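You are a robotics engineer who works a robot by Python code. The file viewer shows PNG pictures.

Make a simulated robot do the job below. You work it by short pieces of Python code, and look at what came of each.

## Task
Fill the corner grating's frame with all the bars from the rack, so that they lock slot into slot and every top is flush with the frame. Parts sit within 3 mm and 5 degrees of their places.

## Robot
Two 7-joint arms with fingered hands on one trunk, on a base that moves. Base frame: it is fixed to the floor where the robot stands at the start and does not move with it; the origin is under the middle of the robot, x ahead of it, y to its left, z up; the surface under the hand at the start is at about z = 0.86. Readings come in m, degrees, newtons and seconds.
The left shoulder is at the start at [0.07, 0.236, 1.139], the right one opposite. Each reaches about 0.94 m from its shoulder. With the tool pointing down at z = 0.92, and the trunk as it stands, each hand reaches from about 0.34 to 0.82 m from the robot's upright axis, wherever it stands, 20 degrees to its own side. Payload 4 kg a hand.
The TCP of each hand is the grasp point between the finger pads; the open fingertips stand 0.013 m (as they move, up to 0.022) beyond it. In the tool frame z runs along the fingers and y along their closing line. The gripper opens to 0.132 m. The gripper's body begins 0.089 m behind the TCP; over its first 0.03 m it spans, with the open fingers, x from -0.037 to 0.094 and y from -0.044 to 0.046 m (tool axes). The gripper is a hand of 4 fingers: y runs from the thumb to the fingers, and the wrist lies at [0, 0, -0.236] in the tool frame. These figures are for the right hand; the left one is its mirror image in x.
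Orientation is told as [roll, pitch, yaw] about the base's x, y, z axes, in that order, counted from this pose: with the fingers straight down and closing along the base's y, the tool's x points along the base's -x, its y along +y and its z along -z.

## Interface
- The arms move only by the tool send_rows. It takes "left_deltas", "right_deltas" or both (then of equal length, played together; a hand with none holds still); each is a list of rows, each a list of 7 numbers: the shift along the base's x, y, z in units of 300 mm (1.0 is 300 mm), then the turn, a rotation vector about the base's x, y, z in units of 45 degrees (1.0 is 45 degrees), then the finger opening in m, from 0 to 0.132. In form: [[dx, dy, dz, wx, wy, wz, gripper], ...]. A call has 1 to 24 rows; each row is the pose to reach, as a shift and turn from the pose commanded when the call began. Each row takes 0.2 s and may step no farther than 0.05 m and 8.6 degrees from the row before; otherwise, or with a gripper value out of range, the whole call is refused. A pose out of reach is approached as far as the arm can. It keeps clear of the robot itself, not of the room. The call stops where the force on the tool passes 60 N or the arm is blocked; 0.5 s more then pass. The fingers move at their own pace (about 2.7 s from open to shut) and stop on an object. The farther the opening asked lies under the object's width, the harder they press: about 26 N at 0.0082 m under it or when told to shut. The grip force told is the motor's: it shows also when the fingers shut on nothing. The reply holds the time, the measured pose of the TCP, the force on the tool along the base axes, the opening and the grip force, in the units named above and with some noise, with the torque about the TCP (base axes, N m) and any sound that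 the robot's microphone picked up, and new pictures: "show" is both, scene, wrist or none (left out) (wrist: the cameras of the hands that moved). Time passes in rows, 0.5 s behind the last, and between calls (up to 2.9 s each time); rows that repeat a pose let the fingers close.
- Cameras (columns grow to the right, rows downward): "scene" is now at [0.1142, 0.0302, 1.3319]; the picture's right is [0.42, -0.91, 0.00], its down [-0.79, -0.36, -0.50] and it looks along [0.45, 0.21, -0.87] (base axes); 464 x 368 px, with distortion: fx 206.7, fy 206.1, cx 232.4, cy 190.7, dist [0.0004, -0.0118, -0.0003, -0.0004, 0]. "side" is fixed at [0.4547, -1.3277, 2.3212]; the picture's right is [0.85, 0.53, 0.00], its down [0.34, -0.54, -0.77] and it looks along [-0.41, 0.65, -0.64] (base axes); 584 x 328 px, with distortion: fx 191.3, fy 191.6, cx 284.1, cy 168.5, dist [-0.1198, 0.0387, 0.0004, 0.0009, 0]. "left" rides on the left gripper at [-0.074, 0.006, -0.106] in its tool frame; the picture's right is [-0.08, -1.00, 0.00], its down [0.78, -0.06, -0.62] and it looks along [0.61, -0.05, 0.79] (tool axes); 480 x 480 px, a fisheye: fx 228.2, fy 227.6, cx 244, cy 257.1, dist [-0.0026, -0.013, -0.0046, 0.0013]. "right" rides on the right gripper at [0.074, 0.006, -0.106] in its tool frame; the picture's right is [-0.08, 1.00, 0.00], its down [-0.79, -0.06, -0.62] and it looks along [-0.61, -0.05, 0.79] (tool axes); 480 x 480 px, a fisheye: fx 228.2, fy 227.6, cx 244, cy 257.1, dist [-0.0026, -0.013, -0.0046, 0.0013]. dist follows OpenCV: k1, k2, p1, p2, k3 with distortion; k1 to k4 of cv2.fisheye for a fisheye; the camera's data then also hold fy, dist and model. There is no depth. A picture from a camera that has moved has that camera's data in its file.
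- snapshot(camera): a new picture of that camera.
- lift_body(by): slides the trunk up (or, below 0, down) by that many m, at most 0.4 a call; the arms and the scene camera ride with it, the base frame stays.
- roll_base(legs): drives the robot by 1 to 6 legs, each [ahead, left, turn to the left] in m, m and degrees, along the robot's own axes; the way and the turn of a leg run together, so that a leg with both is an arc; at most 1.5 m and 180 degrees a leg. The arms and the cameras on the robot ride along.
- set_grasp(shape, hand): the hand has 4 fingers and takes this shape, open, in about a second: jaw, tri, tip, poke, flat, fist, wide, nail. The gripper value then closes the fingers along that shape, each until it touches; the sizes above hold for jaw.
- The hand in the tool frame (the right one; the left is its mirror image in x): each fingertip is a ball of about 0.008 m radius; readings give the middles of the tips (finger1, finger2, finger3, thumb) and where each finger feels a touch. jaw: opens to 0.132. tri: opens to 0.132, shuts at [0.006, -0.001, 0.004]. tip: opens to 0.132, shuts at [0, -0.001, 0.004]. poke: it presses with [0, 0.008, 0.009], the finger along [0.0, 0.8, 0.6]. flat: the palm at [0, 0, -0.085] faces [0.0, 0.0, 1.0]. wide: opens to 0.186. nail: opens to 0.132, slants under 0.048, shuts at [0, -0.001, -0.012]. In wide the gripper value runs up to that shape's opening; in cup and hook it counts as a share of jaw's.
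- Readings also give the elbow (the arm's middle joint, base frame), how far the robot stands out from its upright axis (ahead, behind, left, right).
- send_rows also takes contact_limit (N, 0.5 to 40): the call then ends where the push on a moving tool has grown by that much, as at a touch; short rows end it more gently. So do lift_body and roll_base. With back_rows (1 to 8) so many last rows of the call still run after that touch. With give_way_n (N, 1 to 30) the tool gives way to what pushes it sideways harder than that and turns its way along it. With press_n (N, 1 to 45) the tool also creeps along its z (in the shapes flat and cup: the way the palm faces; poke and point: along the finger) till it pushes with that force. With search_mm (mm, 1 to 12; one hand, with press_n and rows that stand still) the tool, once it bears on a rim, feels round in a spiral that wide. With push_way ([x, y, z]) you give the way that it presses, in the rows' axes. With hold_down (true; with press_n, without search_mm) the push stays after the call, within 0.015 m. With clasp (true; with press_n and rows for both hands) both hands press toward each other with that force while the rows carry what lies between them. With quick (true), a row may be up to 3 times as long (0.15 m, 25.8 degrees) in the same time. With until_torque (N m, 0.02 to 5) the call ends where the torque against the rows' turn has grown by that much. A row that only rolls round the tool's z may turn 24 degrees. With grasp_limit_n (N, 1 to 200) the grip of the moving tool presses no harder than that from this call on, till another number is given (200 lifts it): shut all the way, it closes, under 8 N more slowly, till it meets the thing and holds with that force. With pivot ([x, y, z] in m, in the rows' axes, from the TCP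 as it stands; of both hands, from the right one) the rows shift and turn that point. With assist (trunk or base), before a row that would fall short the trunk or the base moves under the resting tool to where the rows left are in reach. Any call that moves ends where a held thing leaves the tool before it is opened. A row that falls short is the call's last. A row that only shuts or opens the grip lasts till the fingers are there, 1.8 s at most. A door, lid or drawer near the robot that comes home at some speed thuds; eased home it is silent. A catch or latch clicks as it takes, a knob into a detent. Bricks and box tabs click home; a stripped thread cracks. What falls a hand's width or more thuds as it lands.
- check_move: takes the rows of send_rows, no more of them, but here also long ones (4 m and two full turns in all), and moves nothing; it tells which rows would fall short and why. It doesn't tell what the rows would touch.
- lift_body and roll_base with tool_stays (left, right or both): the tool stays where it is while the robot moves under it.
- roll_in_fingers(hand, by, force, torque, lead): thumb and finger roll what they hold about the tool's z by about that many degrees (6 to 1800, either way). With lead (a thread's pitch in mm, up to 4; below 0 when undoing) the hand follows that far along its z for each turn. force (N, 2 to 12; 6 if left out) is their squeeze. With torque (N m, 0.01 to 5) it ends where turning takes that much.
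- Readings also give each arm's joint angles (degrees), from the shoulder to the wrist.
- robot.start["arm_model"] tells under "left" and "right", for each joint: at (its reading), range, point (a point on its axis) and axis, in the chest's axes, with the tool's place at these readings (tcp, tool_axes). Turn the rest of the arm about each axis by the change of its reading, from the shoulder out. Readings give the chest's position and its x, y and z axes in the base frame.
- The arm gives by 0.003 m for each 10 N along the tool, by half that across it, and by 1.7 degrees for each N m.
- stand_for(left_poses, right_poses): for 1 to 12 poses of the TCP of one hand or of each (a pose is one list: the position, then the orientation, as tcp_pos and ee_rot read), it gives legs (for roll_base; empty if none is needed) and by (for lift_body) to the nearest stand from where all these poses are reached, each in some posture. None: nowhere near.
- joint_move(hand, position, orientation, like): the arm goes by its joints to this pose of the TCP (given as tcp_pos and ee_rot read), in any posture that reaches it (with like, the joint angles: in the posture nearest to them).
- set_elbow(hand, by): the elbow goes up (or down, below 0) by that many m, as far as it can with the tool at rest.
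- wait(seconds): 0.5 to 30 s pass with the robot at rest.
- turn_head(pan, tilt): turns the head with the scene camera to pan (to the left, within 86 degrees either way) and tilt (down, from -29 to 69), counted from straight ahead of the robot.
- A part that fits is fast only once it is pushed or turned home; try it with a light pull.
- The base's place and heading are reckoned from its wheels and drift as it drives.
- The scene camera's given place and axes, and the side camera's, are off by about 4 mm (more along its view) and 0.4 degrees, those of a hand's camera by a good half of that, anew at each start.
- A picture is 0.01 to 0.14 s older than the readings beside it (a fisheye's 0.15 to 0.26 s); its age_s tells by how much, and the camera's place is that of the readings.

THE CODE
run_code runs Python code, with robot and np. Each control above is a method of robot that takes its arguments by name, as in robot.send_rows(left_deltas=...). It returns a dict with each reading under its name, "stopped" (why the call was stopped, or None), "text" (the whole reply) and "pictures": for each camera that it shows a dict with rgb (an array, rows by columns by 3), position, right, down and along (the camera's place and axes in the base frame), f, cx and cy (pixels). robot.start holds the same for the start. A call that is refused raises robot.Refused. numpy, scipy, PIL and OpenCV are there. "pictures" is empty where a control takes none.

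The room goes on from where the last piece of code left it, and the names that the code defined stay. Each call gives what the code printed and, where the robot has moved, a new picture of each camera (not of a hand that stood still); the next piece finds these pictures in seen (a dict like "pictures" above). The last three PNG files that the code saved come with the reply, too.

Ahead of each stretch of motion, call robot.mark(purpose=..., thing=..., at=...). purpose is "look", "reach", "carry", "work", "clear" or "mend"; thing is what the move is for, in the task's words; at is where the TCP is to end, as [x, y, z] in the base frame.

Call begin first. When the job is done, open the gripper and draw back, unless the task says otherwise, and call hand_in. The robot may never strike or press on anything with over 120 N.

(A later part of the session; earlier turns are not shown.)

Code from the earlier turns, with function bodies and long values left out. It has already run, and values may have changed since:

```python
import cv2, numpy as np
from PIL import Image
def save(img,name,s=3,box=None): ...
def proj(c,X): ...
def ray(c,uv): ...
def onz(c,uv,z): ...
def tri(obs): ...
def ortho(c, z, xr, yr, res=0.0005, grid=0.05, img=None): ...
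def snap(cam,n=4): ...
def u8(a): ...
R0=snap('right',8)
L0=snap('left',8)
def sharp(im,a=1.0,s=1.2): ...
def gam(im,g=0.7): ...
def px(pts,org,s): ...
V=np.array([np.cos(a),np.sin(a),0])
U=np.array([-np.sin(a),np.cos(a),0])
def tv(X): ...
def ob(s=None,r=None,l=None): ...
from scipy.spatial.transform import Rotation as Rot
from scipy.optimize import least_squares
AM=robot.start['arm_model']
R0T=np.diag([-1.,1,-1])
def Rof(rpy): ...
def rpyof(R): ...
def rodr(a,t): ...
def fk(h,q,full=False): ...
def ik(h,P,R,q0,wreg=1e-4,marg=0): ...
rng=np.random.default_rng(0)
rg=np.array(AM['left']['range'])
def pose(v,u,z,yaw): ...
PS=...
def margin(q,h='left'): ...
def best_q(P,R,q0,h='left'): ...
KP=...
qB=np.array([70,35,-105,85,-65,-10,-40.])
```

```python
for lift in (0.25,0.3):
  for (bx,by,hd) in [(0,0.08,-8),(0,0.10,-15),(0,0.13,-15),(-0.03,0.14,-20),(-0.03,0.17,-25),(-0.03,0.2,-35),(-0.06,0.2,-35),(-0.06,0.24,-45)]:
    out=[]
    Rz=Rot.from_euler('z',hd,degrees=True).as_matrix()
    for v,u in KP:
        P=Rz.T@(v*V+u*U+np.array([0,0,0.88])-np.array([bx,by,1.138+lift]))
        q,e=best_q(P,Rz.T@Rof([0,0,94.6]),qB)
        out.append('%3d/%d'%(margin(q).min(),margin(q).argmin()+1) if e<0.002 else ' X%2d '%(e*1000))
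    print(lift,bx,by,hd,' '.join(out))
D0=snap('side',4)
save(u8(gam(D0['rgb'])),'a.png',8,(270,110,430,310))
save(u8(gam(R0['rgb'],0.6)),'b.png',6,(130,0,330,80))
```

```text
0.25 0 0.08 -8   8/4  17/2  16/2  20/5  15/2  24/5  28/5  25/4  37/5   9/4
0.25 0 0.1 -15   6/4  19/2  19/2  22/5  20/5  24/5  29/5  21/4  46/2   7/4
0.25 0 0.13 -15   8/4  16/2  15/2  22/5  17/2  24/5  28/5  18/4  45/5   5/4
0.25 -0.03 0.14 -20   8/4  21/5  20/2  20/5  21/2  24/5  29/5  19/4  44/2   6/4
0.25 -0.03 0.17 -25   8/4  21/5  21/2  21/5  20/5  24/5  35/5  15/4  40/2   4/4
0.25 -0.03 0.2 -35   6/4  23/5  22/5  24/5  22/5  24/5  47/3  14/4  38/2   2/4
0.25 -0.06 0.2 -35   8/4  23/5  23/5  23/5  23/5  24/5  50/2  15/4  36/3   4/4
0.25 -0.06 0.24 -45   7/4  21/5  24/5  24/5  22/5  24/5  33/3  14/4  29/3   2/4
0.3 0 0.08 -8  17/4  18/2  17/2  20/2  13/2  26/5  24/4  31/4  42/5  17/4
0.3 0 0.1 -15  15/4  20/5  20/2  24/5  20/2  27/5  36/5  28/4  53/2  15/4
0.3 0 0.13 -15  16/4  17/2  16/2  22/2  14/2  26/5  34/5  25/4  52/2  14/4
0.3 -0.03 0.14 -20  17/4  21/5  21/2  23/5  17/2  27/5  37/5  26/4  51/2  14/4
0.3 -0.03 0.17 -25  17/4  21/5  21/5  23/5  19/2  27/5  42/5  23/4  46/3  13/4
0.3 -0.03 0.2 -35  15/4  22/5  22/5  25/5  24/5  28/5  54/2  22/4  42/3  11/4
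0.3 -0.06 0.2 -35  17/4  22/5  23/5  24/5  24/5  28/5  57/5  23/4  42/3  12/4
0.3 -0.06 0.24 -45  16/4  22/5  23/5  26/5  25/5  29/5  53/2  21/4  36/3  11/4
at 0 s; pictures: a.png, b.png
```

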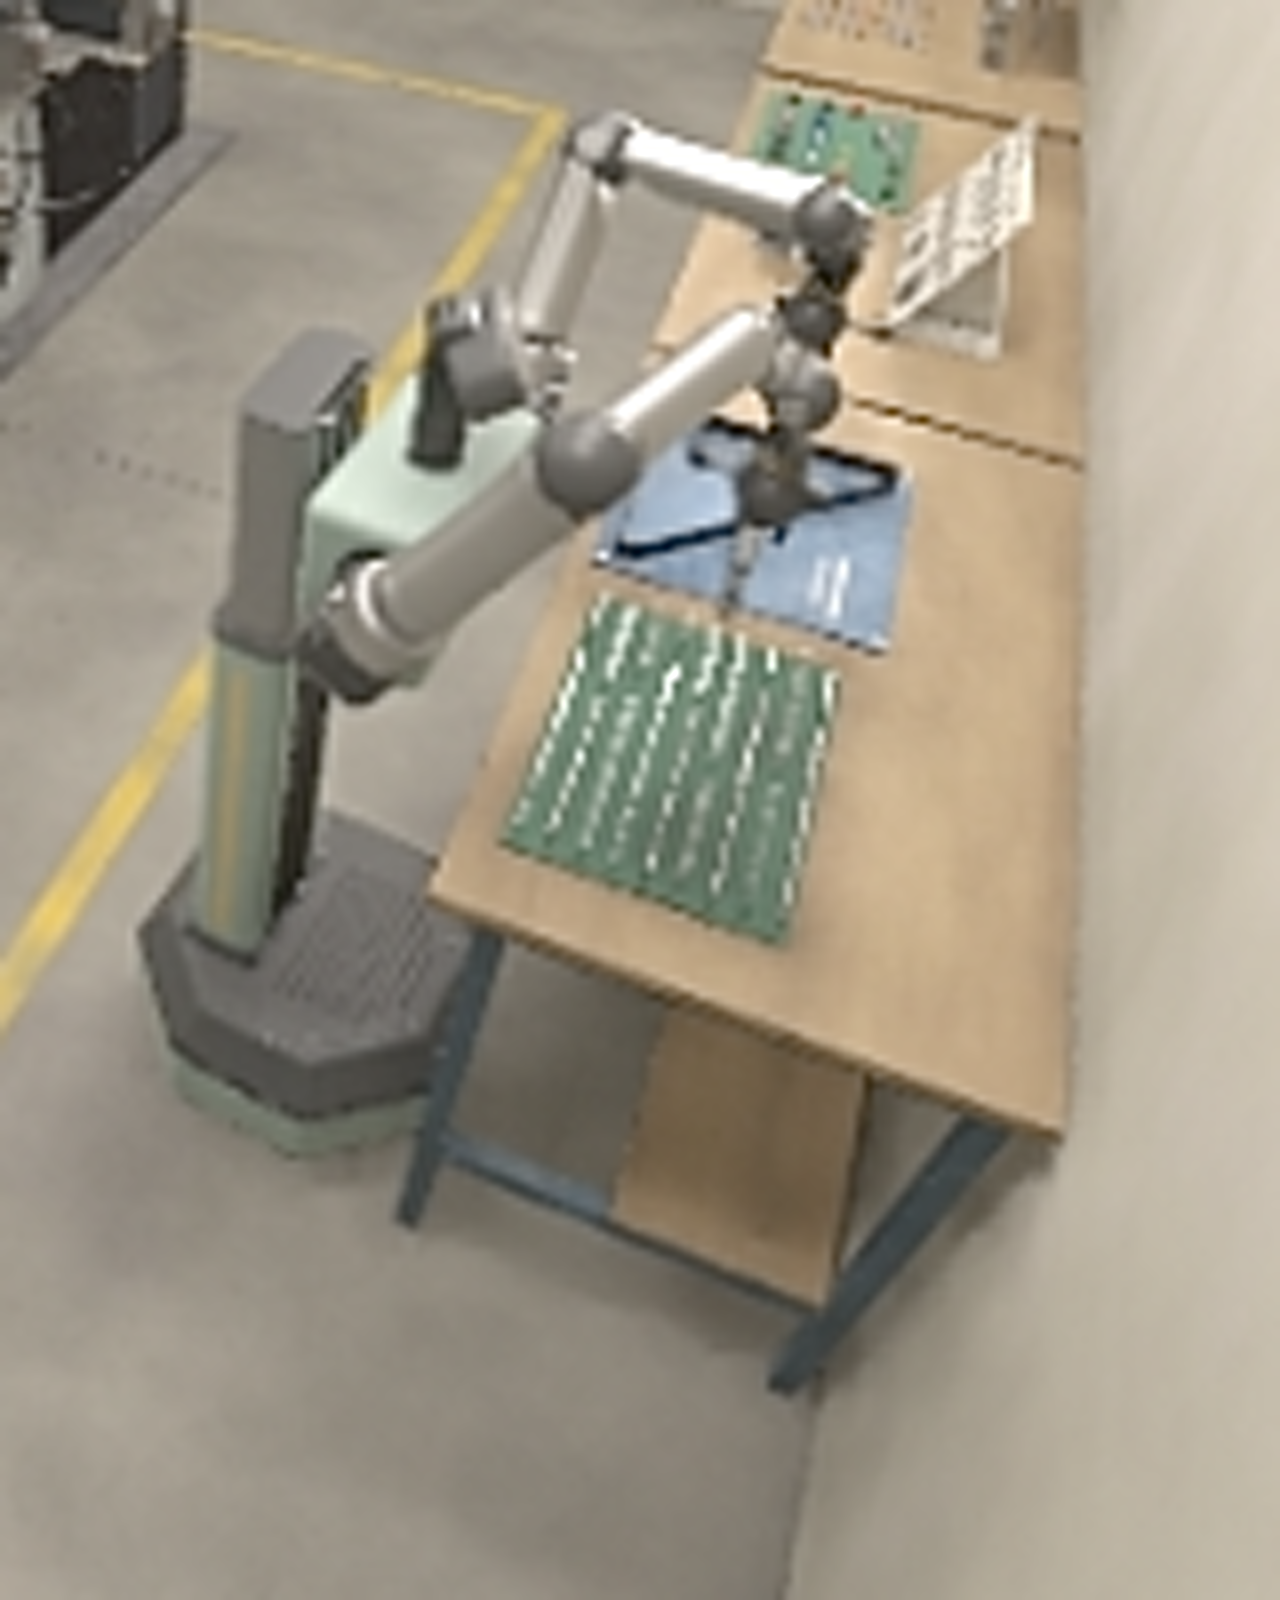

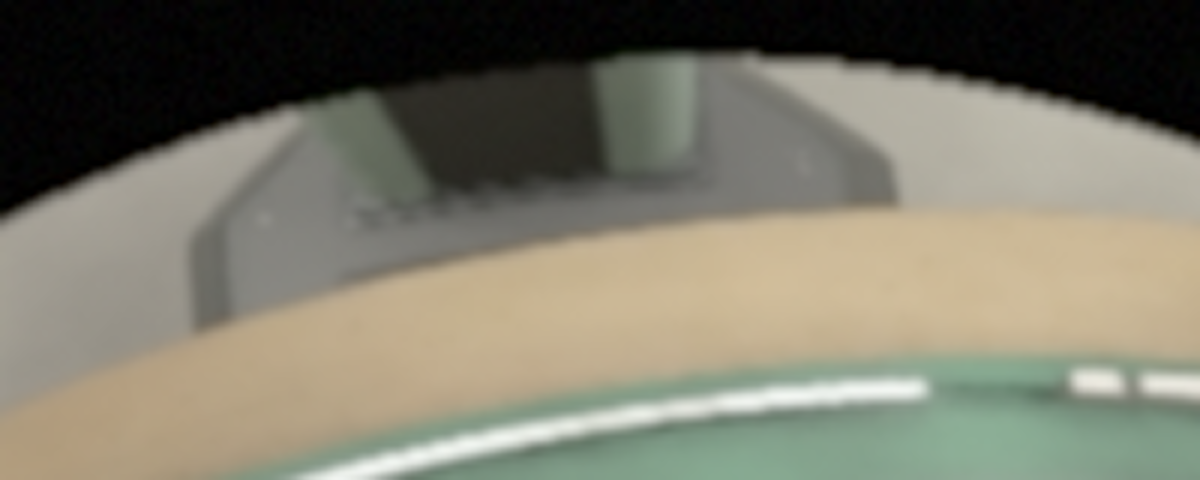

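```python
def brief(r,h='left'):
    print('t',r['t'],'stopped',r['stopped'],'pos',r[h+'_tcp_pos'],'rot',r[h+'_ee_rot'],'F',r[h+'_wrist_force'],'T',r[h+'_ft_torque'],'w',r[h+'_grip_width'],'gf',r[h+'_gripper_force'],'q',r[h+'_joint angles'],'chest',r['chest position'])
robot.mark(purpose='reach',thing='bars in the rack (stand from which rack and frame are reached)',at=[0.374,0.448,1.163])
r=robot.lift_body(by=0.3,tool_stays='left'); print(r['text'])
```

```text
t: 4.9
left_tcp_pos: [0.3745, 0.4473, 1.1611]
left_ee_rot: [-0.1, 0.1, 0.0]
left_wrist_force: [0.6, 0.5, 1.2]
left_ft_torque: [0.01, 0.03, -0.04]
left_grip_width: 0.1316
left_gripper_force: 0.1
left_shape: jaw
left_fingertips: [[-0.0232, 0.0742, 0.0051], [-0.0006, 0.0743, 0.0054], [0.0233, 0.0734, 0.0049], [-0.0002, -0.0768, 0.004]]
left_joint angles: [-9.4, 117.5, -3.1, 125.0, -63.3, 14.6, -139.9]
left_elbow: [0.1285, 0.5412, 1.5874]
right_tcp_pos: [0.4056, 0.0695, 1.4694]
right_ee_rot: [-0.1, 0.1, 0.0]
right_wrist_force: [-0.4, 0.2, 0.6]
right_ft_torque: [0.02, 0.0, 0.02]
right_grip_width: 0.132
right_gripper_force: 0.0
right_shape: jaw
right_fingertips: [[0.0231, 0.0734, 0.0049], [0.0, 0.0742, 0.0045], [-0.0229, 0.0744, 0.0053], [-0.0001, -0.0748, 0.0035]]
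right_joint angles: [150.0, -2.2, -104.0, 83.5, -83.6, 61.2, 81.2]
right_elbow: [0.2498, -0.1929, 1.7329]
trunk travel left (down, up): [-0.918, 0.022]
robot x, y, heading: [0.0001, -0.0039, 0.3]
stands out: [0.475, 0.288, 0.631, 0.293]
chest position: [0.0022, 0.0019, 1.4361]
chest axes: [[1.0, 0.0, -0.0025], [0.0, 1.0, -0.0021], [0.0025, 0.0021, 1.0]]
head pan, tilt: [24.5, 60.0]
at 5 s; pictures: scene, right, side
```

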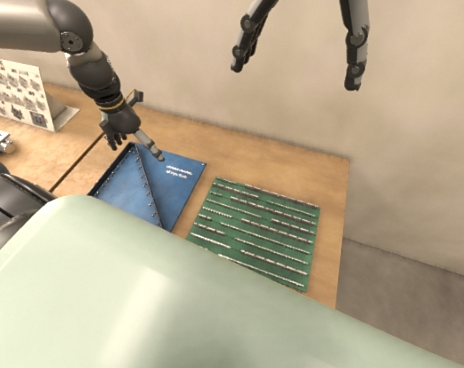

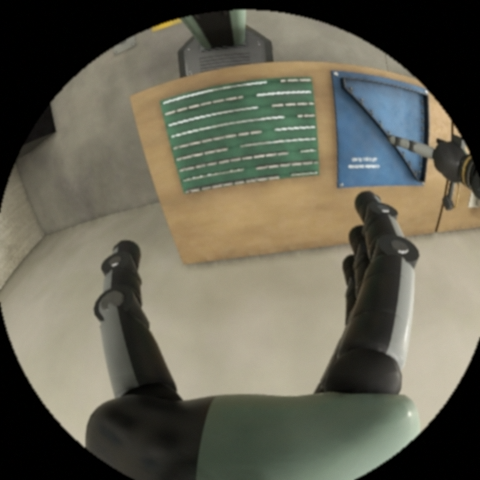

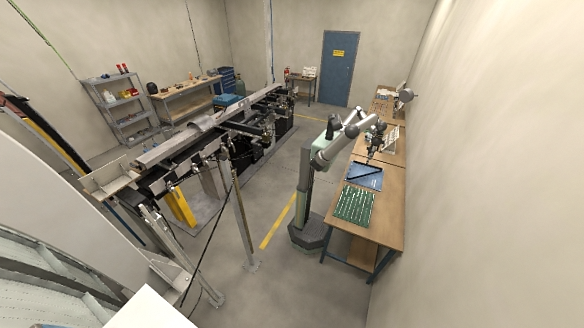

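```python
robot.mark(purpose='reach',thing='bars in the rack (stand from which rack and frame are reached)',at=[0.474,0.432,1.161])
r=robot.roll_base(legs=[[-0.04,0.138,-20]]); print(r['text'])
last=r
```

```text
t: 7.0
left_tcp_pos: [0.4878, 0.4363, 1.1621]
left_ee_rot: [-0.3, 0.1, -19.8]
left_wrist_force: [0.9, 0.6, 0.9]
left_ft_torque: [-0.01, -0.03, 0.0]
left_grip_width: 0.1316
left_gripper_force: 0.0
left_shape: jaw
left_fingertips: [[-0.0232, 0.0742, 0.0051], [-0.0006, 0.0743, 0.0054], [0.0233, 0.0734, 0.0049], [-0.0002, -0.0768, 0.004]]
left_joint angles: [-9.2, 117.6, -3.1, 125.2, -63.4, 14.7, -139.7]
left_elbow: [0.2883, 0.6126, 1.5874]
right_tcp_pos: [0.3895, 0.0705, 1.4714]
right_ee_rot: [-0.2, 0.1, -19.7]
right_wrist_force: [0.3, -0.3, -0.9]
right_ft_torque: [0.04, 0.01, -0.01]
right_grip_width: 0.132
right_gripper_force: 0.1
right_shape: jaw
right_fingertips: [[0.0231, 0.0734, 0.0049], [0.0, 0.0742, 0.0045], [-0.0229, 0.0744, 0.0053], [-0.0001, -0.0748, 0.0035]]
right_joint angles: [150.1, -2.2, -104.1, 83.3, -83.7, 61.4, 81.1]
right_elbow: [0.1539, -0.1236, 1.7318]
trunk travel left (down, up): [-0.917, 0.023]
robot x, y, heading: [-0.0159, 0.1397, -19.9]
stands out: [0.475, 0.288, 0.633, 0.291]
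chest position: [-0.0117, 0.1447, 1.438]
chest axes: [[0.941, -0.3384, -0.0025], [0.3384, 0.941, -0.0032], [0.0034, 0.0021, 1.0]]
head pan, tilt: [24.5, 60.0]
at 7 s; pictures: scene, right, left, side
```

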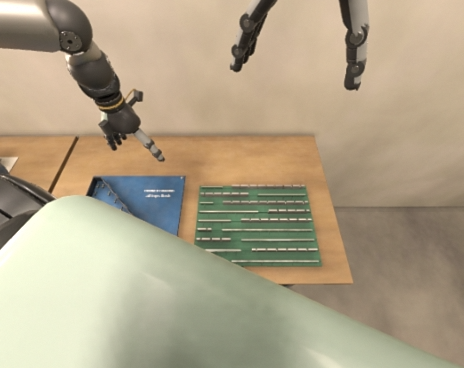

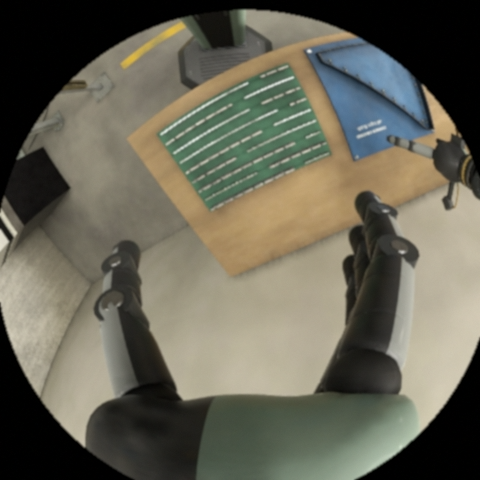

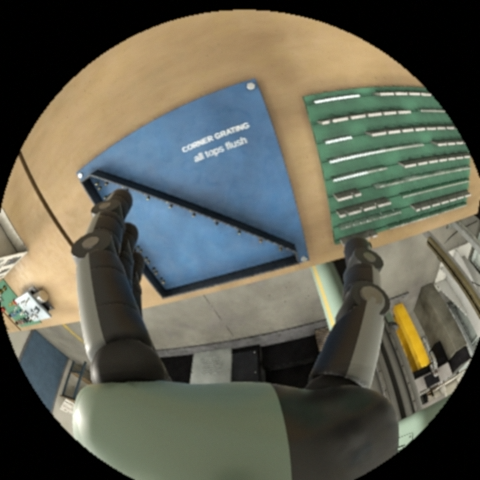

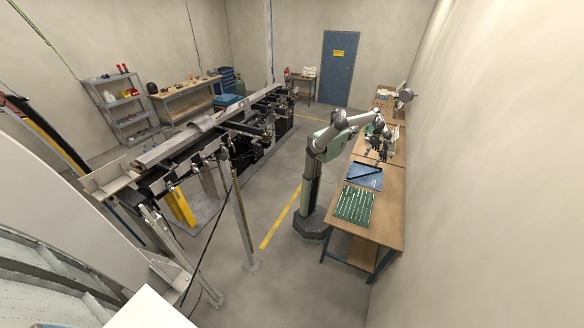

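```python
L1=snap('left',6); S1=snap('scene',6)
CH=np.array(last['chest position']); CA=np.array(last['chest axes']).T
q=last['left_joint angles']; p,R=fk('left',q); print(CH+CA@p, last['left_tcp_pos'], rpyof(CA@R))
CA2=CA.T; print(CH+CA2@p, rpyof(CA2@R))
```

```text
[0.4849 0.4368 1.1644] [0.4878, 0.4363, 1.1621] [ -0.0607  -0.0324 -19.6891]
[0.1861 0.6881 1.1689] [ 0.2422 -0.3716 19.8689]
at 7 s; pictures: none, as the robot has not moved
```

```python
def W(v,u,z): return v*V+u*U+np.array([0,0,z])
def chest(P,R): return CA.T@(P-CH),CA.T@R
for v,u in KP+[(0.42,0.2),(0.42,0.6),(0.42,0.0)]:
    P,R=chest(W(v,u,0.88),Rof([0,0,94.6])); q,e=best_q(P,R,qB); print((v,u),np.round(q),round(e,4))
def rows_to(p0,R0,wps):
    out=[]
    for p,R,g in wps:
        out.append([*((np.array(p)-p0)/0.3),*(np.degrees(Rot.from_matrix(R@R0.T).as_rotvec())/45),g])
    return [[float(x) for x in o] for o in out]
p0=np.array(last['left_tcp_pos']);R0_=Rof(last['left_ee_rot'])
wps=[(W(0.42,0.2,1.0),Rof([0,0,94.6]),0.03)]+[(W(v,u,0.88),Rof([0,0,94.6]),0.03) for v,u in KP]
print(robot.check_move(left_deltas=rows_to(p0,R0_,wps[:7]))['text'])
print(robot.check_move(left_deltas=rows_to(p0,R0_,wps[:1]+wps[7:]))['text'])
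```

```text
(0.264, 0.213) [  60.   40. -119.  127.  -62.  -47.   16.] 0.0
(0.264, -0.03) [  72.   -2. -119.   96.  -64.  -21.   33.] 0.0
(0.302, -0.065) [  73.   -4. -117.   87.  -63.  -16.   25.] 0.0
(0.572, -0.03) [  74.    4. -113.   49.  -61.    3.  -17.] 0.0001
(0.533, -0.085) [  73.   -5. -114.   43.  -62.    4.  -14.] 0.0
(0.572, 0.21) [  73.   44. -111.   86.  -57.  -10.  -25.] 0.0
(0.576, 0.69) [ 46.  78. -93.  54. -46.  18. -82.] 0.0
(0.292, 0.545) [  1.  99. -84. 120.  -8. -20. -62.] 0.0
(0.42, 0.676) [ 31.  97. -98.  90. -23.   6. -69.] 0.0
(0.28, 0.39) [ 14.  83. -81. 131. -32. -43. -44.] 0.0
(0.42, 0.2) [  69.   47. -113.  111.  -58.  -27.   -6.] 0.0
(0.42, 0.6) [ 20.  96. -84. 101. -27.  -4. -63.] 0.0
(0.42, 0.0) [  76.   12. -117.   87.  -59.  -13.   10.] 0.0
left hand would fall short: row 2, 3, 4, 5, 6, 7 (row 2: joint 1, 2 at its end (1 is at the shoulder); short by 0.199 m and 0.0 degrees; another posture of the arm reaches the last pose; with assist the robot looks for a place from which the rows are in reach)
left fingertips at the last pose, as now bent (base frame): [[0.476, 0.271, 0.877], [0.477, 0.248, 0.877], [0.479, 0.226, 0.877], [0.627, 0.261, 0.877]]
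left hand would fall short: row 2, 3 (row 2: joint 1 at its end (1 is at the shoulder); short by 0.072 m and 0.0 degrees; another posture of the arm reaches the last pose; with assist the robot looks for a place from which the rows are in reach)
left fingertips at the last pose, as now bent (base frame): [[0.17, 0.427, 0.877], [0.172, 0.404, 0.877], [0.174, 0.382, 0.877], [0.321, 0.417, 0.877]]
at 7 s; pictures: scene, side
```

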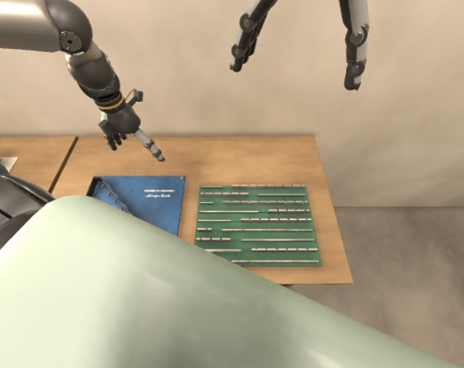

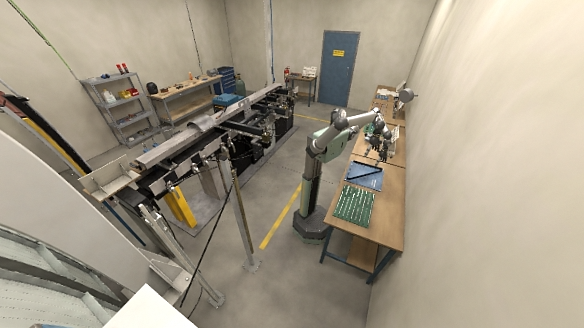

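```python
P=W(0.44,0.14,0.99); Pc,Rc=chest(P,Rof([0,0,94.6])); q,e=best_q(Pc,Rc,qB); print(q,e)
robot.mark(purpose='reach',thing='slotted bar with 4 slots',at=[float(x) for x in W(0.455,-0.10,0.875)])
r=robot.joint_move(hand='left',position=[float(x) for x in P],orientation=[0,0,94.6],like=[float(x) for x in q]); brief(r); last=r
L2=snap('left',6)
save(u8(gam(sharp(L2['rgb'],0.5))),'a.png',3)
```

```text
[  93.2926   36.9665 -121.8528  118.4496  -62.1407  -11.3606   12.3009] 2.978203773368258e-06
t 12.1 stopped None pos [0.4269, 0.174, 0.9895] rot [0.2, 0.4, 94.3] F [-0.3, 0.0, 0.5] T [-0.01, 0.01, 0.0] w 0.1316 gf 0.0 q [93.0, 37.9, -121.2, 119.3, -62.6, -11.9, 12.0] chest [-0.0105, 0.142, 1.4375]
at 12 s; pictures: scene, left, side, a.png
```

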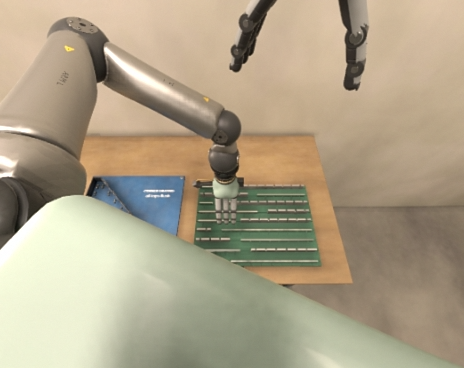

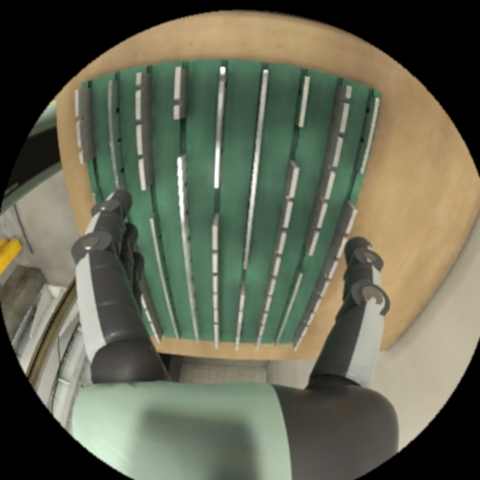

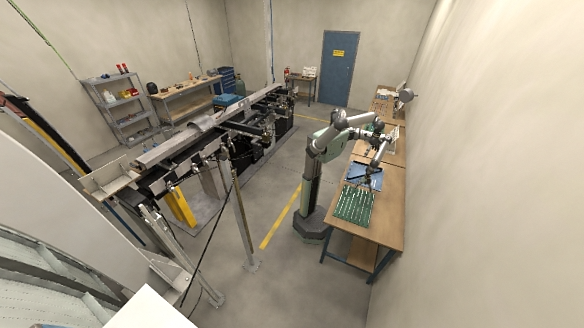

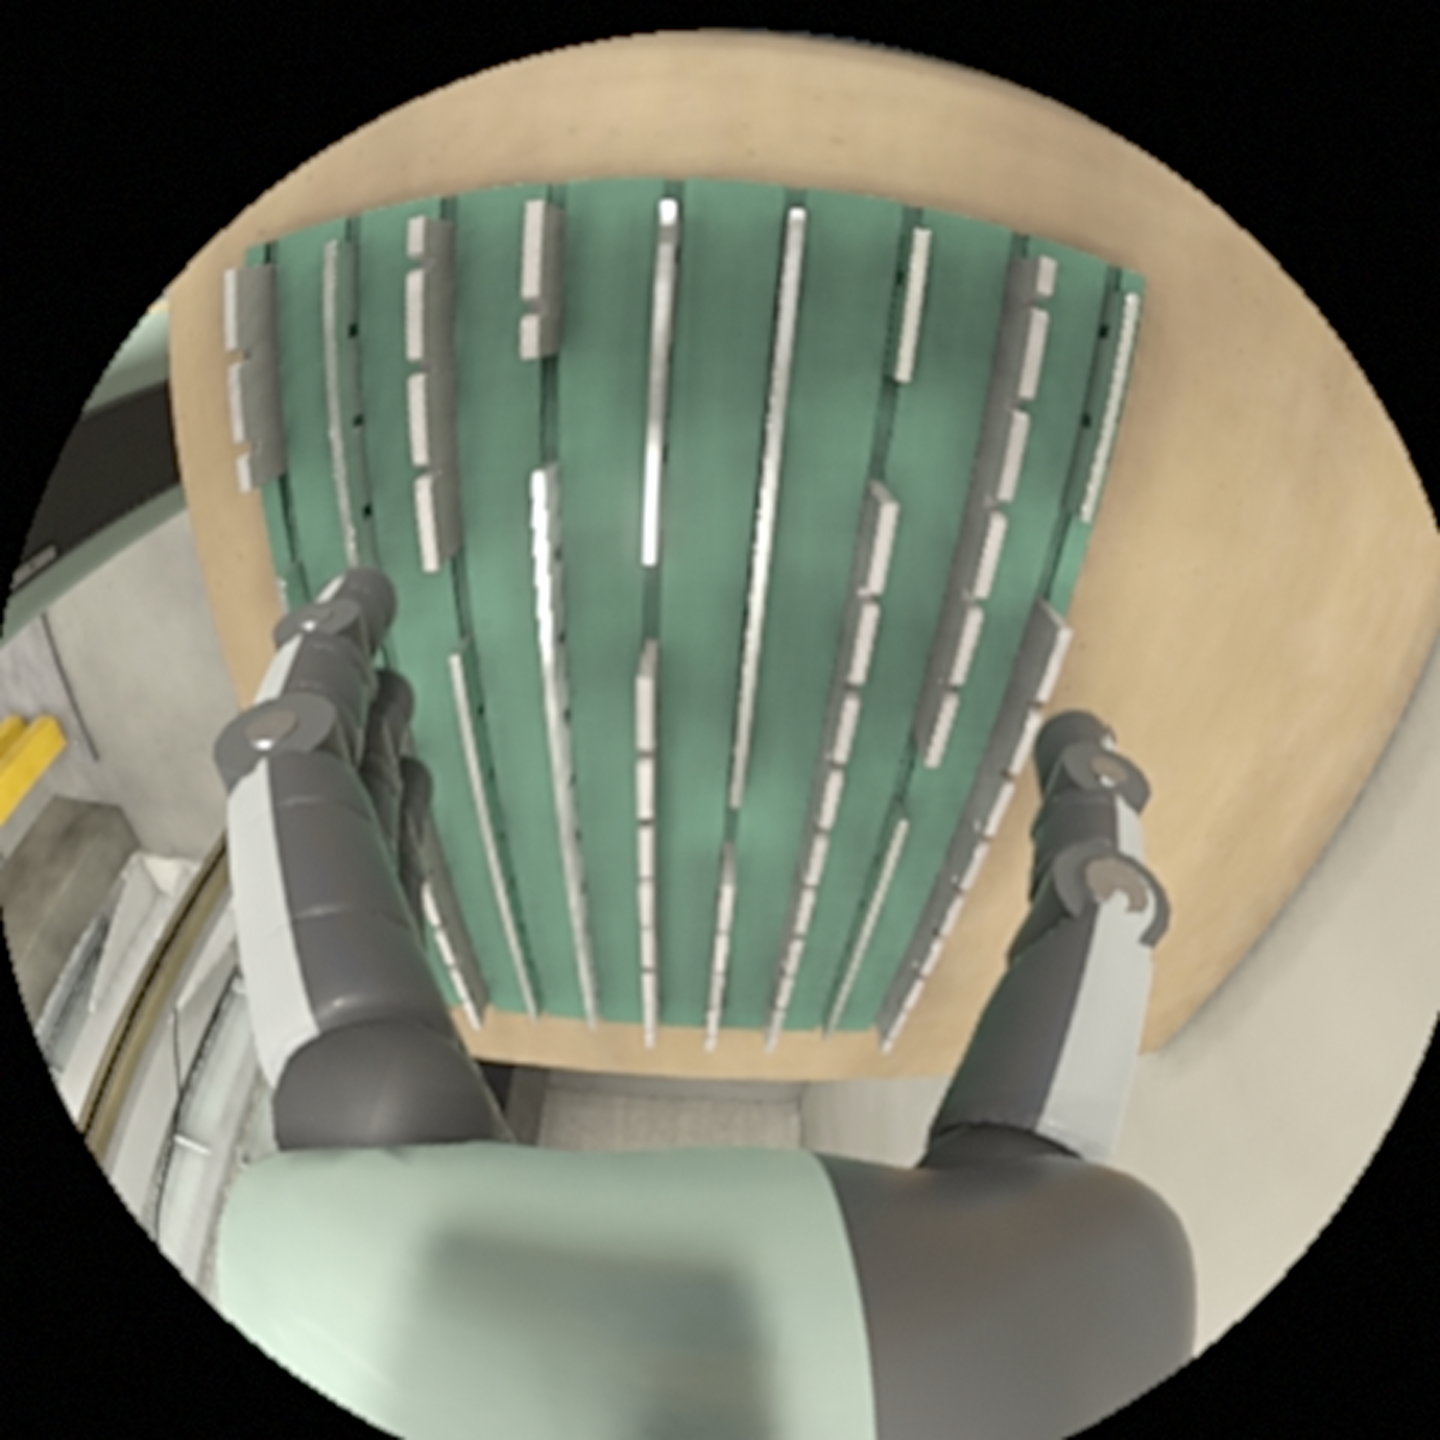

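```python
def orthoT(c,z,vr,ur,res=0.0003,grid=0.02,g=0.7,sh=0.5,org=None):
    vs=np.arange(vr[1],vr[0],-res); us=np.arange(ur[1],ur[0],-res)
    Uu,Vv=np.meshgrid(us,vs)
    X=Vv[...,None]*V+Uu[...,None]*U+np.array([0,0,z]) if org is None else org(np.stack([Vv,Uu,np.full_like(Vv,z)],-1))
    uv=proj(c,X).astype(np.float32)
    o=u8(cv2.remap(gam(sharp(c['rgb'],sh),g).astype(np.float32),uv[...,0],uv[...,1],cv2.INTER_CUBIC)).copy()
    for x in np.arange(np.ceil(vr[0]/grid)*grid,vr[1],grid):
        r=int(round((vr[1]-x)/res)); cv2.line(o,(0,r),(10,r),(255,0,0),1); cv2.putText(o,'%d'%round(x*1000),(12,r+4),0,0.45,(255,0,0),1)
    for y in np.arange(np.ceil(ur[0]/grid)*grid,ur[1],grid):
        q=int(round((ur[1]-y)/res)); cv2.line(o,(q,0),(q,10),(255,0,0),1); cv2.putText(o,'%d'%round(y*1000),(q-12,24),0,0.45,(255,0,0),1)
    return o
def sv(o,n): Image.fromarray(o).save(n)
sv(orthoT(L2,0.858,(0.23,0.61),(-0.22,0.29)),'a.png')
sv(orthoT(L1,0.858,(0.23,0.61),(-0.22,0.29)),'b.png')
p0=np.array(last['left_tcp_pos']);R0_=Rof(last['left_ee_rot'])
def chk(pts):
    wps=[(W(v,u,z),Rof([0,0,y]),0.03) for v,u,z,y in pts]
    t=robot.check_move(left_deltas=rows_to(p0,R0_,wps))['text']; print(t.split('\n')[0])
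chk([(v,u,0.875,94.6) for v,u in KP[:6]])
chk([(v,u,0.875,94.6) for v,u in [(0.42,0.4)]+KP[6:]+[(0.4,0.3),(0.42,0.0)]])
chk([(v,u,0.93,94.6) for v,u in [(0.42,0.4),(0.292,0.545),(0.4,0.4),(0.264,0.213),(0.533,-0.085)]])
```

```text
every row is in reach
every row is in reach
every row is in reach
at 12 s; pictures: scene, side, a.png, b.png
```

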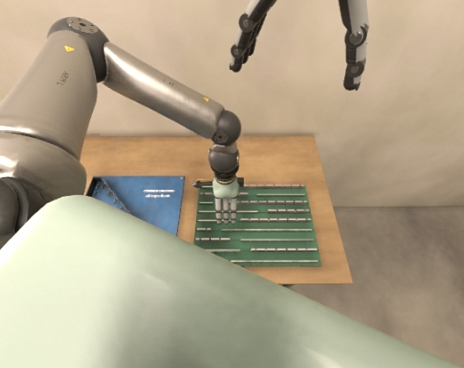

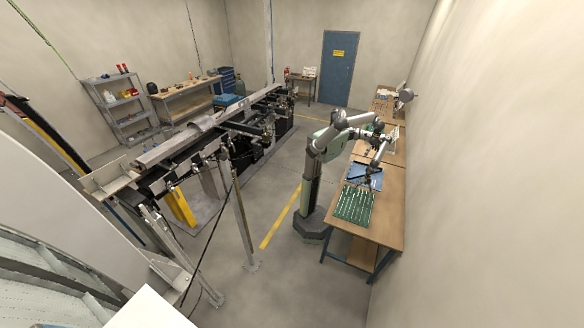

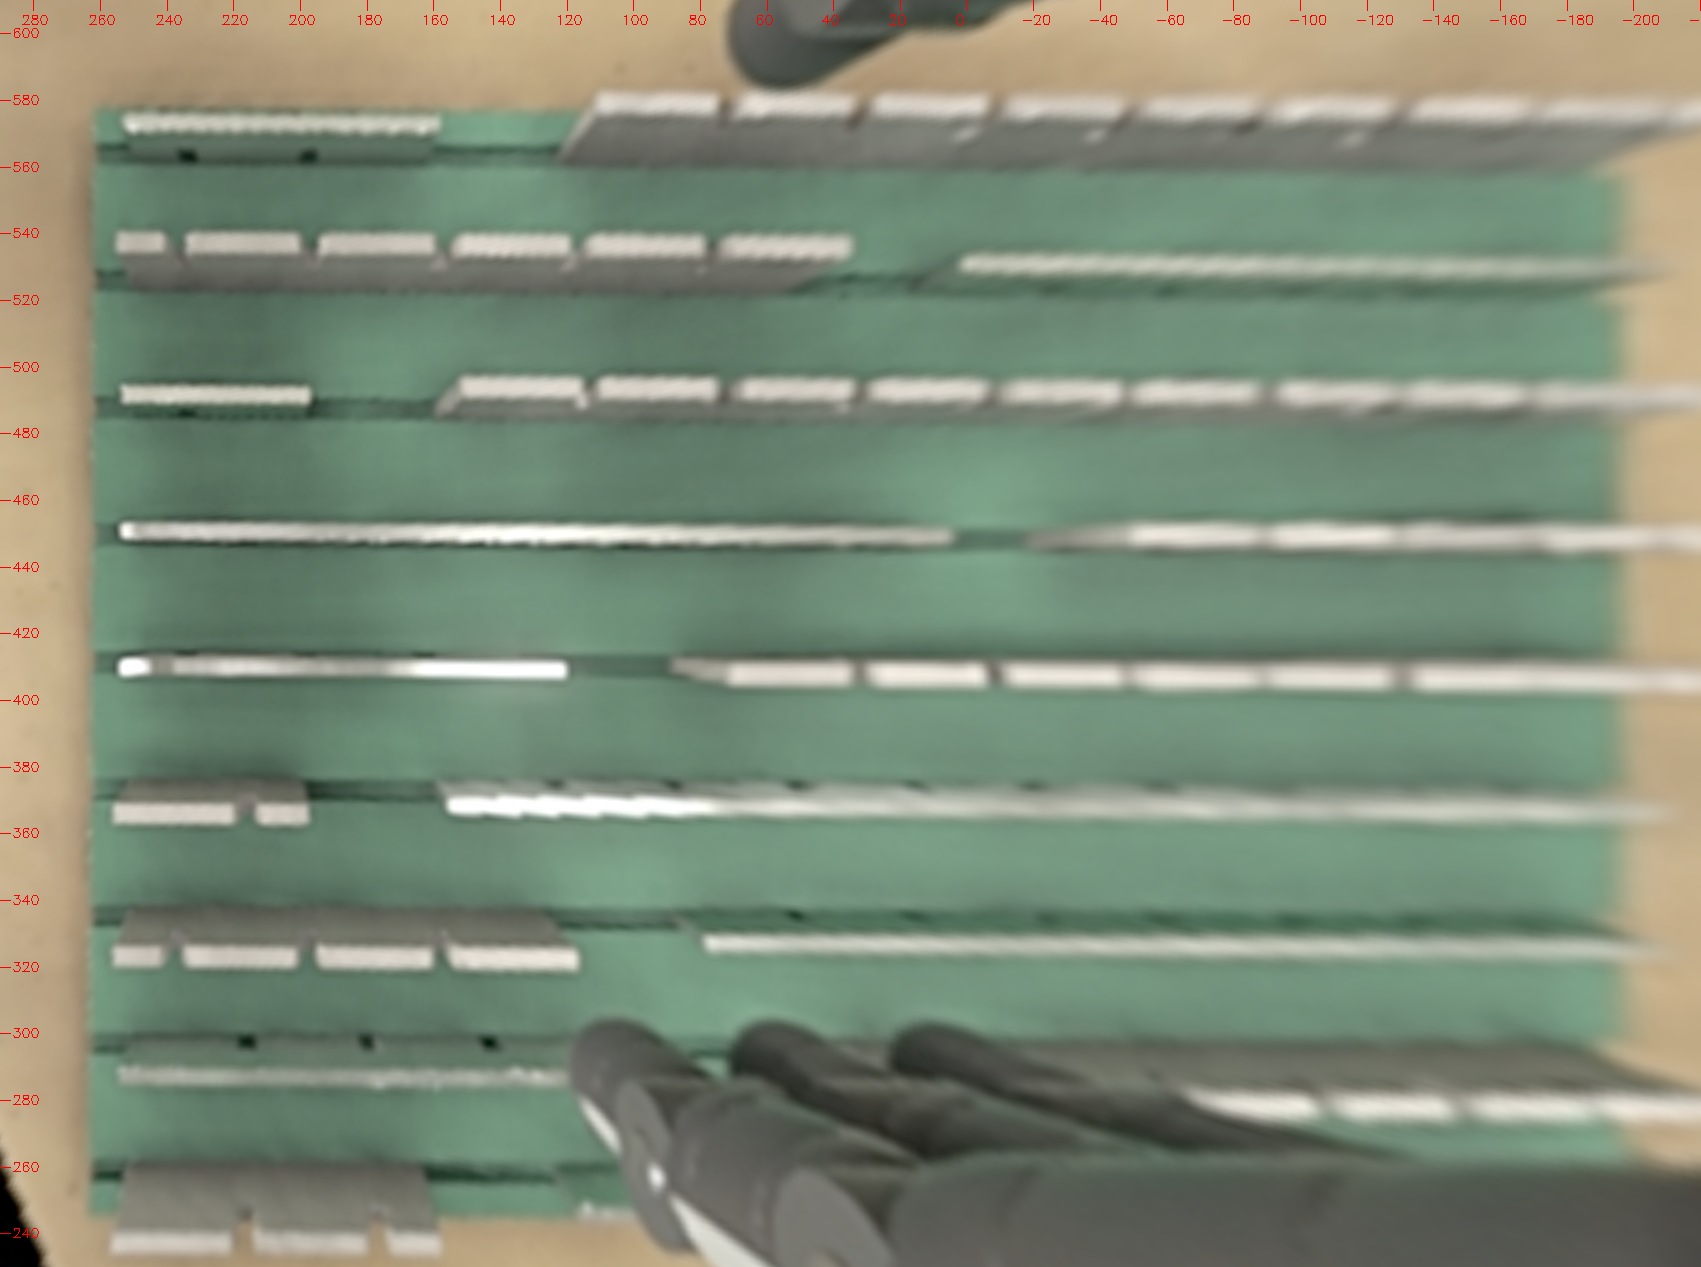

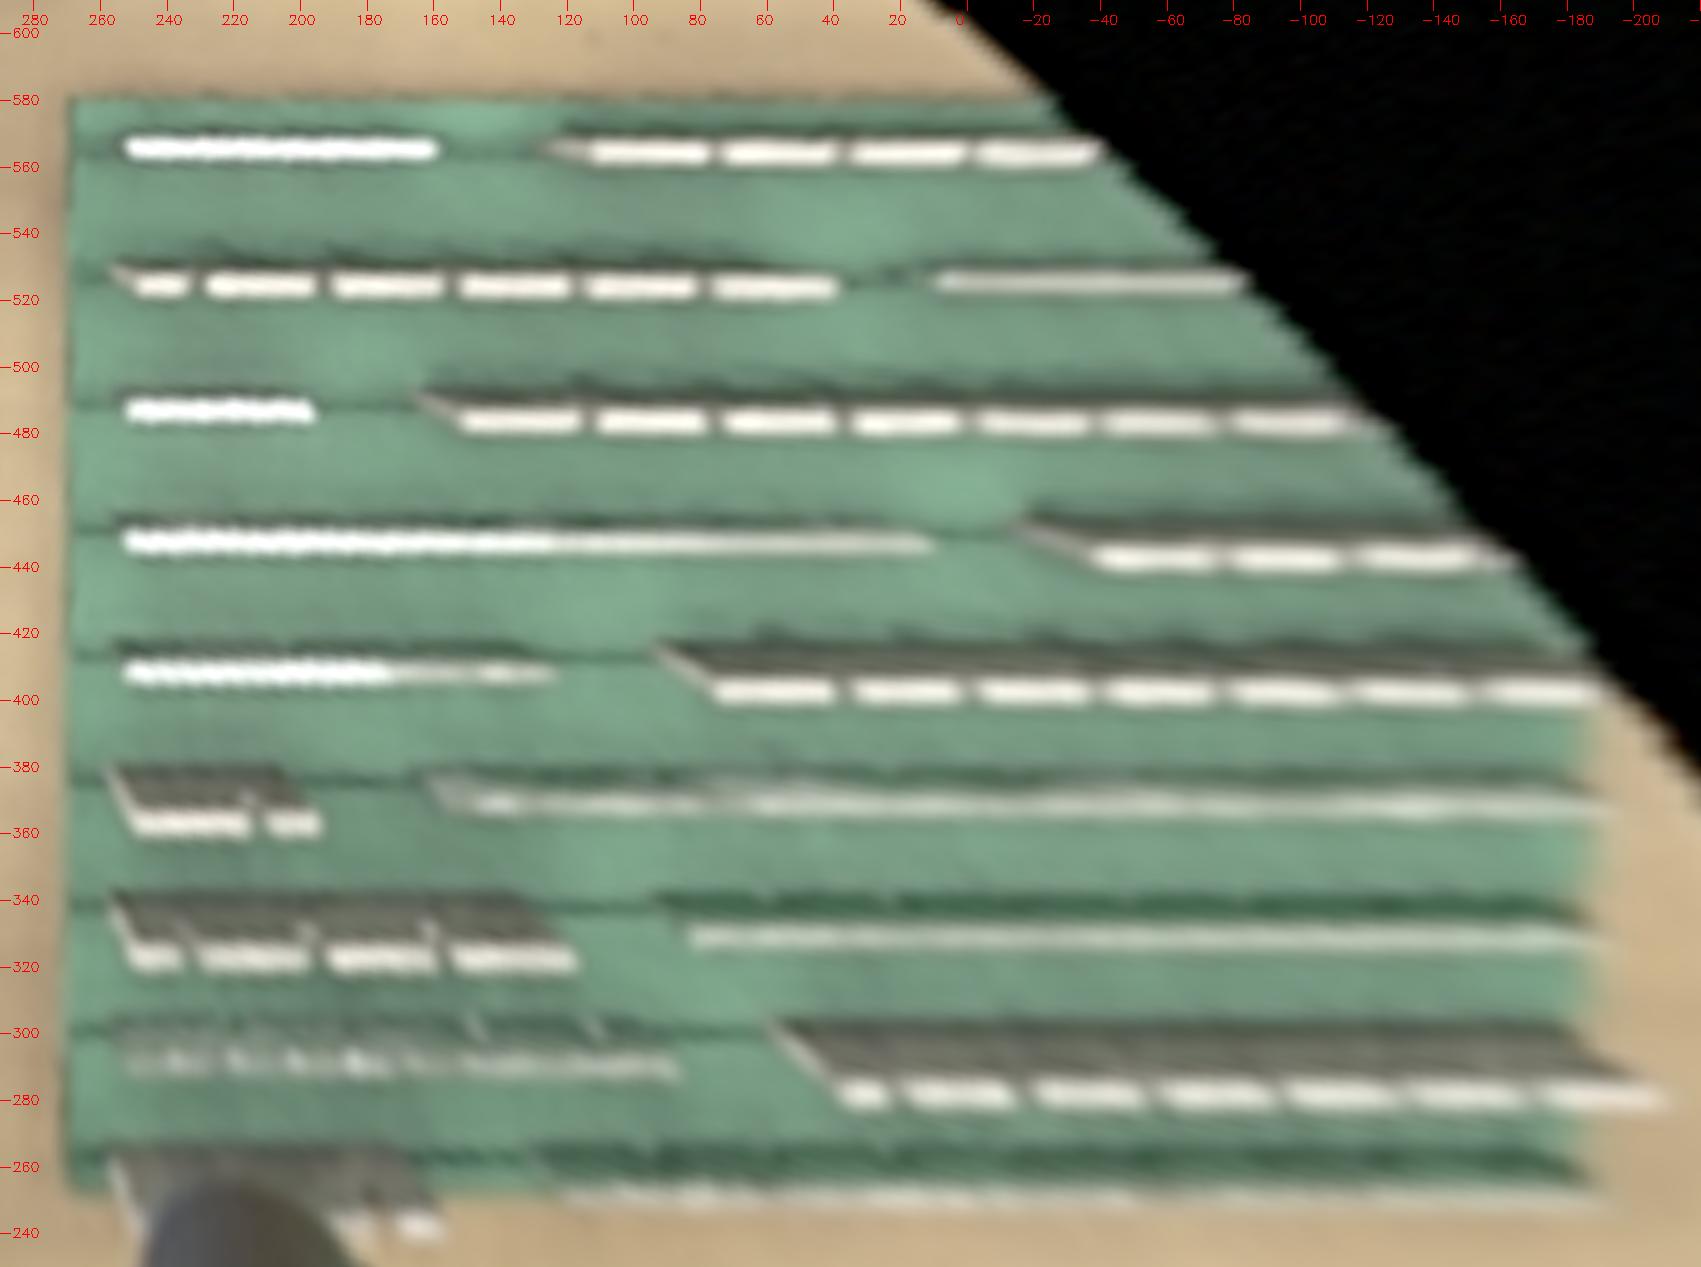

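```python
from scipy.ndimage import map_coordinates, gaussian_filter
def camT(c): 
    R=np.stack([c['right'],c['down'],c['along']],1); u_,s_,vt=np.linalg.svd(R); return np.array(c['position']),u_@vt
def with_pose(c,p,R):
    d=dict(c); d['position']=p; d['right'],d['down'],d['along']=R.T; return d
def corr(c,he,dv=None):
    p,R=camT(c); p=p+R@he[:3]; R=R@Rot.from_rotvec(he[3:6]).as_matrix()
    if dv is not None: p=p+dv[:3]; R=Rot.from_rotvec(dv[3:6]).as_matrix()@R
    return with_pose(c,p,R)
pc,Rc=camT(L2); Rt=Rof(last['left_ee_rot']); print(Rt.T@(pc-np.array(last['left_tcp_pos'])), Rt.T@Rc)
def T2W(X,phi=0.,c0=(0.42,0.3)):
    X=np.asarray(X,float); a=X[...,0]-c0[0]; b=X[...,1]-c0[1]
    v=c0[0]+a*np.cos(phi)-b*np.sin(phi); u=c0[1]+a*np.sin(phi)+b*np.cos(phi)
    return v[...,None]*V+u[...,None]*U+X[...,2:3]*np.array([0,0,1.])
# rack bars: name:(row, side(+1 left), n, short-end sign)
RB={'T2':(0,1,2,-1),'T6':(1,-1,6,1),'T3':(2,1,3,1),'T1':(3,1,1,-1),'T7':(4,-1,7,-1),'T4':(5,-1,4,-1),'T9':(6,-1,9,-1),'T5':(7,1,5,1),'T8':(8,-1,8,-1),
    'C8':(0,-1,8,0),'C4':(1,1,4,-1),'C7':(2,-1,7,-1),'C9':(3,-1,9,-1),'C3':(4,1,3,0),'C6':(5,1,6,0),'C1':(6,1,1,1),'C5':(7,-1,5,0),'C2':(8,1,2,1)}
G=dict(p=0.0355,a=0.036,b=0.018,w=0.0055,tT=0.005,tC=0.004,zT=0.882,zC=0.872,rv=0.259,rp=0.0382,uL=0.253,uR=-0.184,rphi=0.,bias=0.2)
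def blen(n,g): return g['a']+g['b']+(n-1)*g['p']
def bar_edges(kind,n,g):
    # bar frame: s along the bar from the long end (0) to the short end, q across, top at 0 -> list of (s,q,ns,nq)
    L=blen(n,g); t=g['t'+kind]; E=[]
    if kind=='T':
        cs=[g['a']+i*g['p'] for i in range(n)]
        lo=[0]+[c+g['w']/2 for c in cs]; hi=[c-g['w']/2 for c in cs]+[L]
        for k,(l,h) in enumerate(zip(lo,hi)):
            E+= [(l,0,-1,0),(h,0,1,0)]
            for f in ((0.25,0.5,0.75) if k<n else (0.5,)):
                E+= [(l+f*(h-l),t/2,0,1),(l+f*(h-l),-t/2,0,-1)]
    else:
        E+=[(0,0,-1,0),(L,0,1,0)]
        for f in np.linspace(0.08,0.92,3*n+1): E+=[(f*L,t/2,0,1),(f*L,-t/2,0,-1)]
    return np.array(E,float)
def rack_bar(name,g):
    row,side,n,sg=RB[name]; sg=sg or 1; k=name[0]; L=blen(n,g)
    uc=(g['uL']-L/2 if side>0 else g['uR']+L/2)+g.get('du'+name,0); vc=g['rv']+row*g['rp']+g.get('dv'+name,0)
    E=bar_edges(k,n,g)
    X=np.stack([vc+E[:,1],uc+sg*(E[:,0]-L/2),np.full(len(E),g['z'+k])],1)
    N=np.stack([E[:,3],sg*E[:,2],0*E[:,0]],1); Tn=np.stack([N[:,1],-N[:,0],0*E[:,0]],1)
    f=lambda Y:T2W(Y,g['rphi'])
    return f(X),f(X+1e-3*N)-f(X),f(X+1e-3*Tn)-f(X)
def measure(c,img,X,N,Tn,R=3.0,pol=1,thr=8,al=(-0.7,0,0.7)):
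    x=proj(c,X); t=proj(c,X+Tn)-x; t/=np.linalg.norm(t,axis=1,keepdims=True)
    n=np.stack([t[:,1],-t[:,0]],1); n*=np.sign(np.sum(n*(proj(c,X+N)-x),1))[:,None]
    s=np.arange(-R-0.5,R+0.51,0.125)
    pr=0
    for k in al:
        pts=x[:,None,:]+s[None,:,None]*n[:,None,:]+k*t[:,None,:]
        pr=pr+map_coordinates(img,[pts[...,1],pts[...,0]],order=3,mode='nearest',prefilter=True)/len(al)
    d=-pol*(pr[:,8:]-pr[:,:-8]); ss=s[4:-4]
    i=np.argmax(d*np.exp(-0.5*(ss/(1.2*R))**2),1); off=np.zeros(len(X)); ok=np.zeros(len(X),bool); st=np.zeros(len(X))
    for j,k in enumerate(i):
        while 0<k<len(ss)-1 and (d[j,k+1]>d[j,k] or d[j,k-1]>d[j,k]): k+=1 if d[j,k+1]>d[j,k-1] else -1
        if 0<k<len(ss)-1 and d[j,k]>thr:
            w=np.clip(d[j]-0.6*d[j,k],0,None); l=k;h=k
            while l>0 and w[l-1]>0: l-=1
            while h<len(ss)-1 and w[h+1]>0: h+=1
            off[j]=(w[l:h+1]@ss[l:h+1])/w[l:h+1].sum(); ok[j]=True; st[j]=d[j,k]
    rr=np.hypot(x[:,0]-244,x[:,1]-257); ok&=(rr<238)&(x[:,1]<375)&(x[:,0]>4)&(x[:,0]<475)
    if 'mask' in c: ok&=map_coordinates(c['mask'].astype(np.float32),[x[:,1],x[:,0]],order=0,mode='nearest')<0.5
    return x+off[:,None]*n,n,ok,st
MOPEN=np.zeros((480,480),np.uint8)
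cv2.fillPoly(MOPEN,[np.array([(65,240),(88,195),(112,183),(137,195),(143,225),(150,290),(178,375),(80,380)]),np.array([(338,235),(360,230),(395,255),(395,380),(300,380),(330,315)])],1)
for c in (L0,L1,L2): c['mask']=MOPEN
def overlay(c,pts,name,s=4,box=(0,0,480,380),cols=[(255,0,0),(0,255,255),(255,255,0),(255,0,255)]):
    im=u8(gam(sharp(c['rgb'],0.5)))[box[1]:box[3],box[0]:box[2]]
    im=cv2.resize(im,None,fx=s,fy=s,interpolation=cv2.INTER_CUBIC).copy()
    for P_,col in zip(pts,cols):
        for x in P_:
            y=((x-np.array(box[:2])+0.5)*s-0.5)
            if np.all(np.abs(y)<5000): cv2.circle(im,(int(round(y[0]*8)),int(round(y[1]*8))),10,col,-1,cv2.LINE_AA,3)
    sv(im,name)
HE=np.zeros(6)
def rack_all(g,names): 
    o=[rack_bar(n,g) for n in names]; return [np.concatenate([a[i] for a in o]) for i in range(3)]
X,N,Tn=rack_all(G,list(RB))
overlay(L2,[proj(L2,X)],'a.png',4,(60,50,400,360))
overlay(L1,[proj(L1,X)],'b.png',6,(290,70,480,250))
```

```text
[-0.073   0.0065 -0.1065] [[-0.0774  0.7851  0.6145]
 [-0.997  -0.0593 -0.0499]
 [-0.0027 -0.6165  0.7874]]
at 12 s; pictures: a.png, b.png
```

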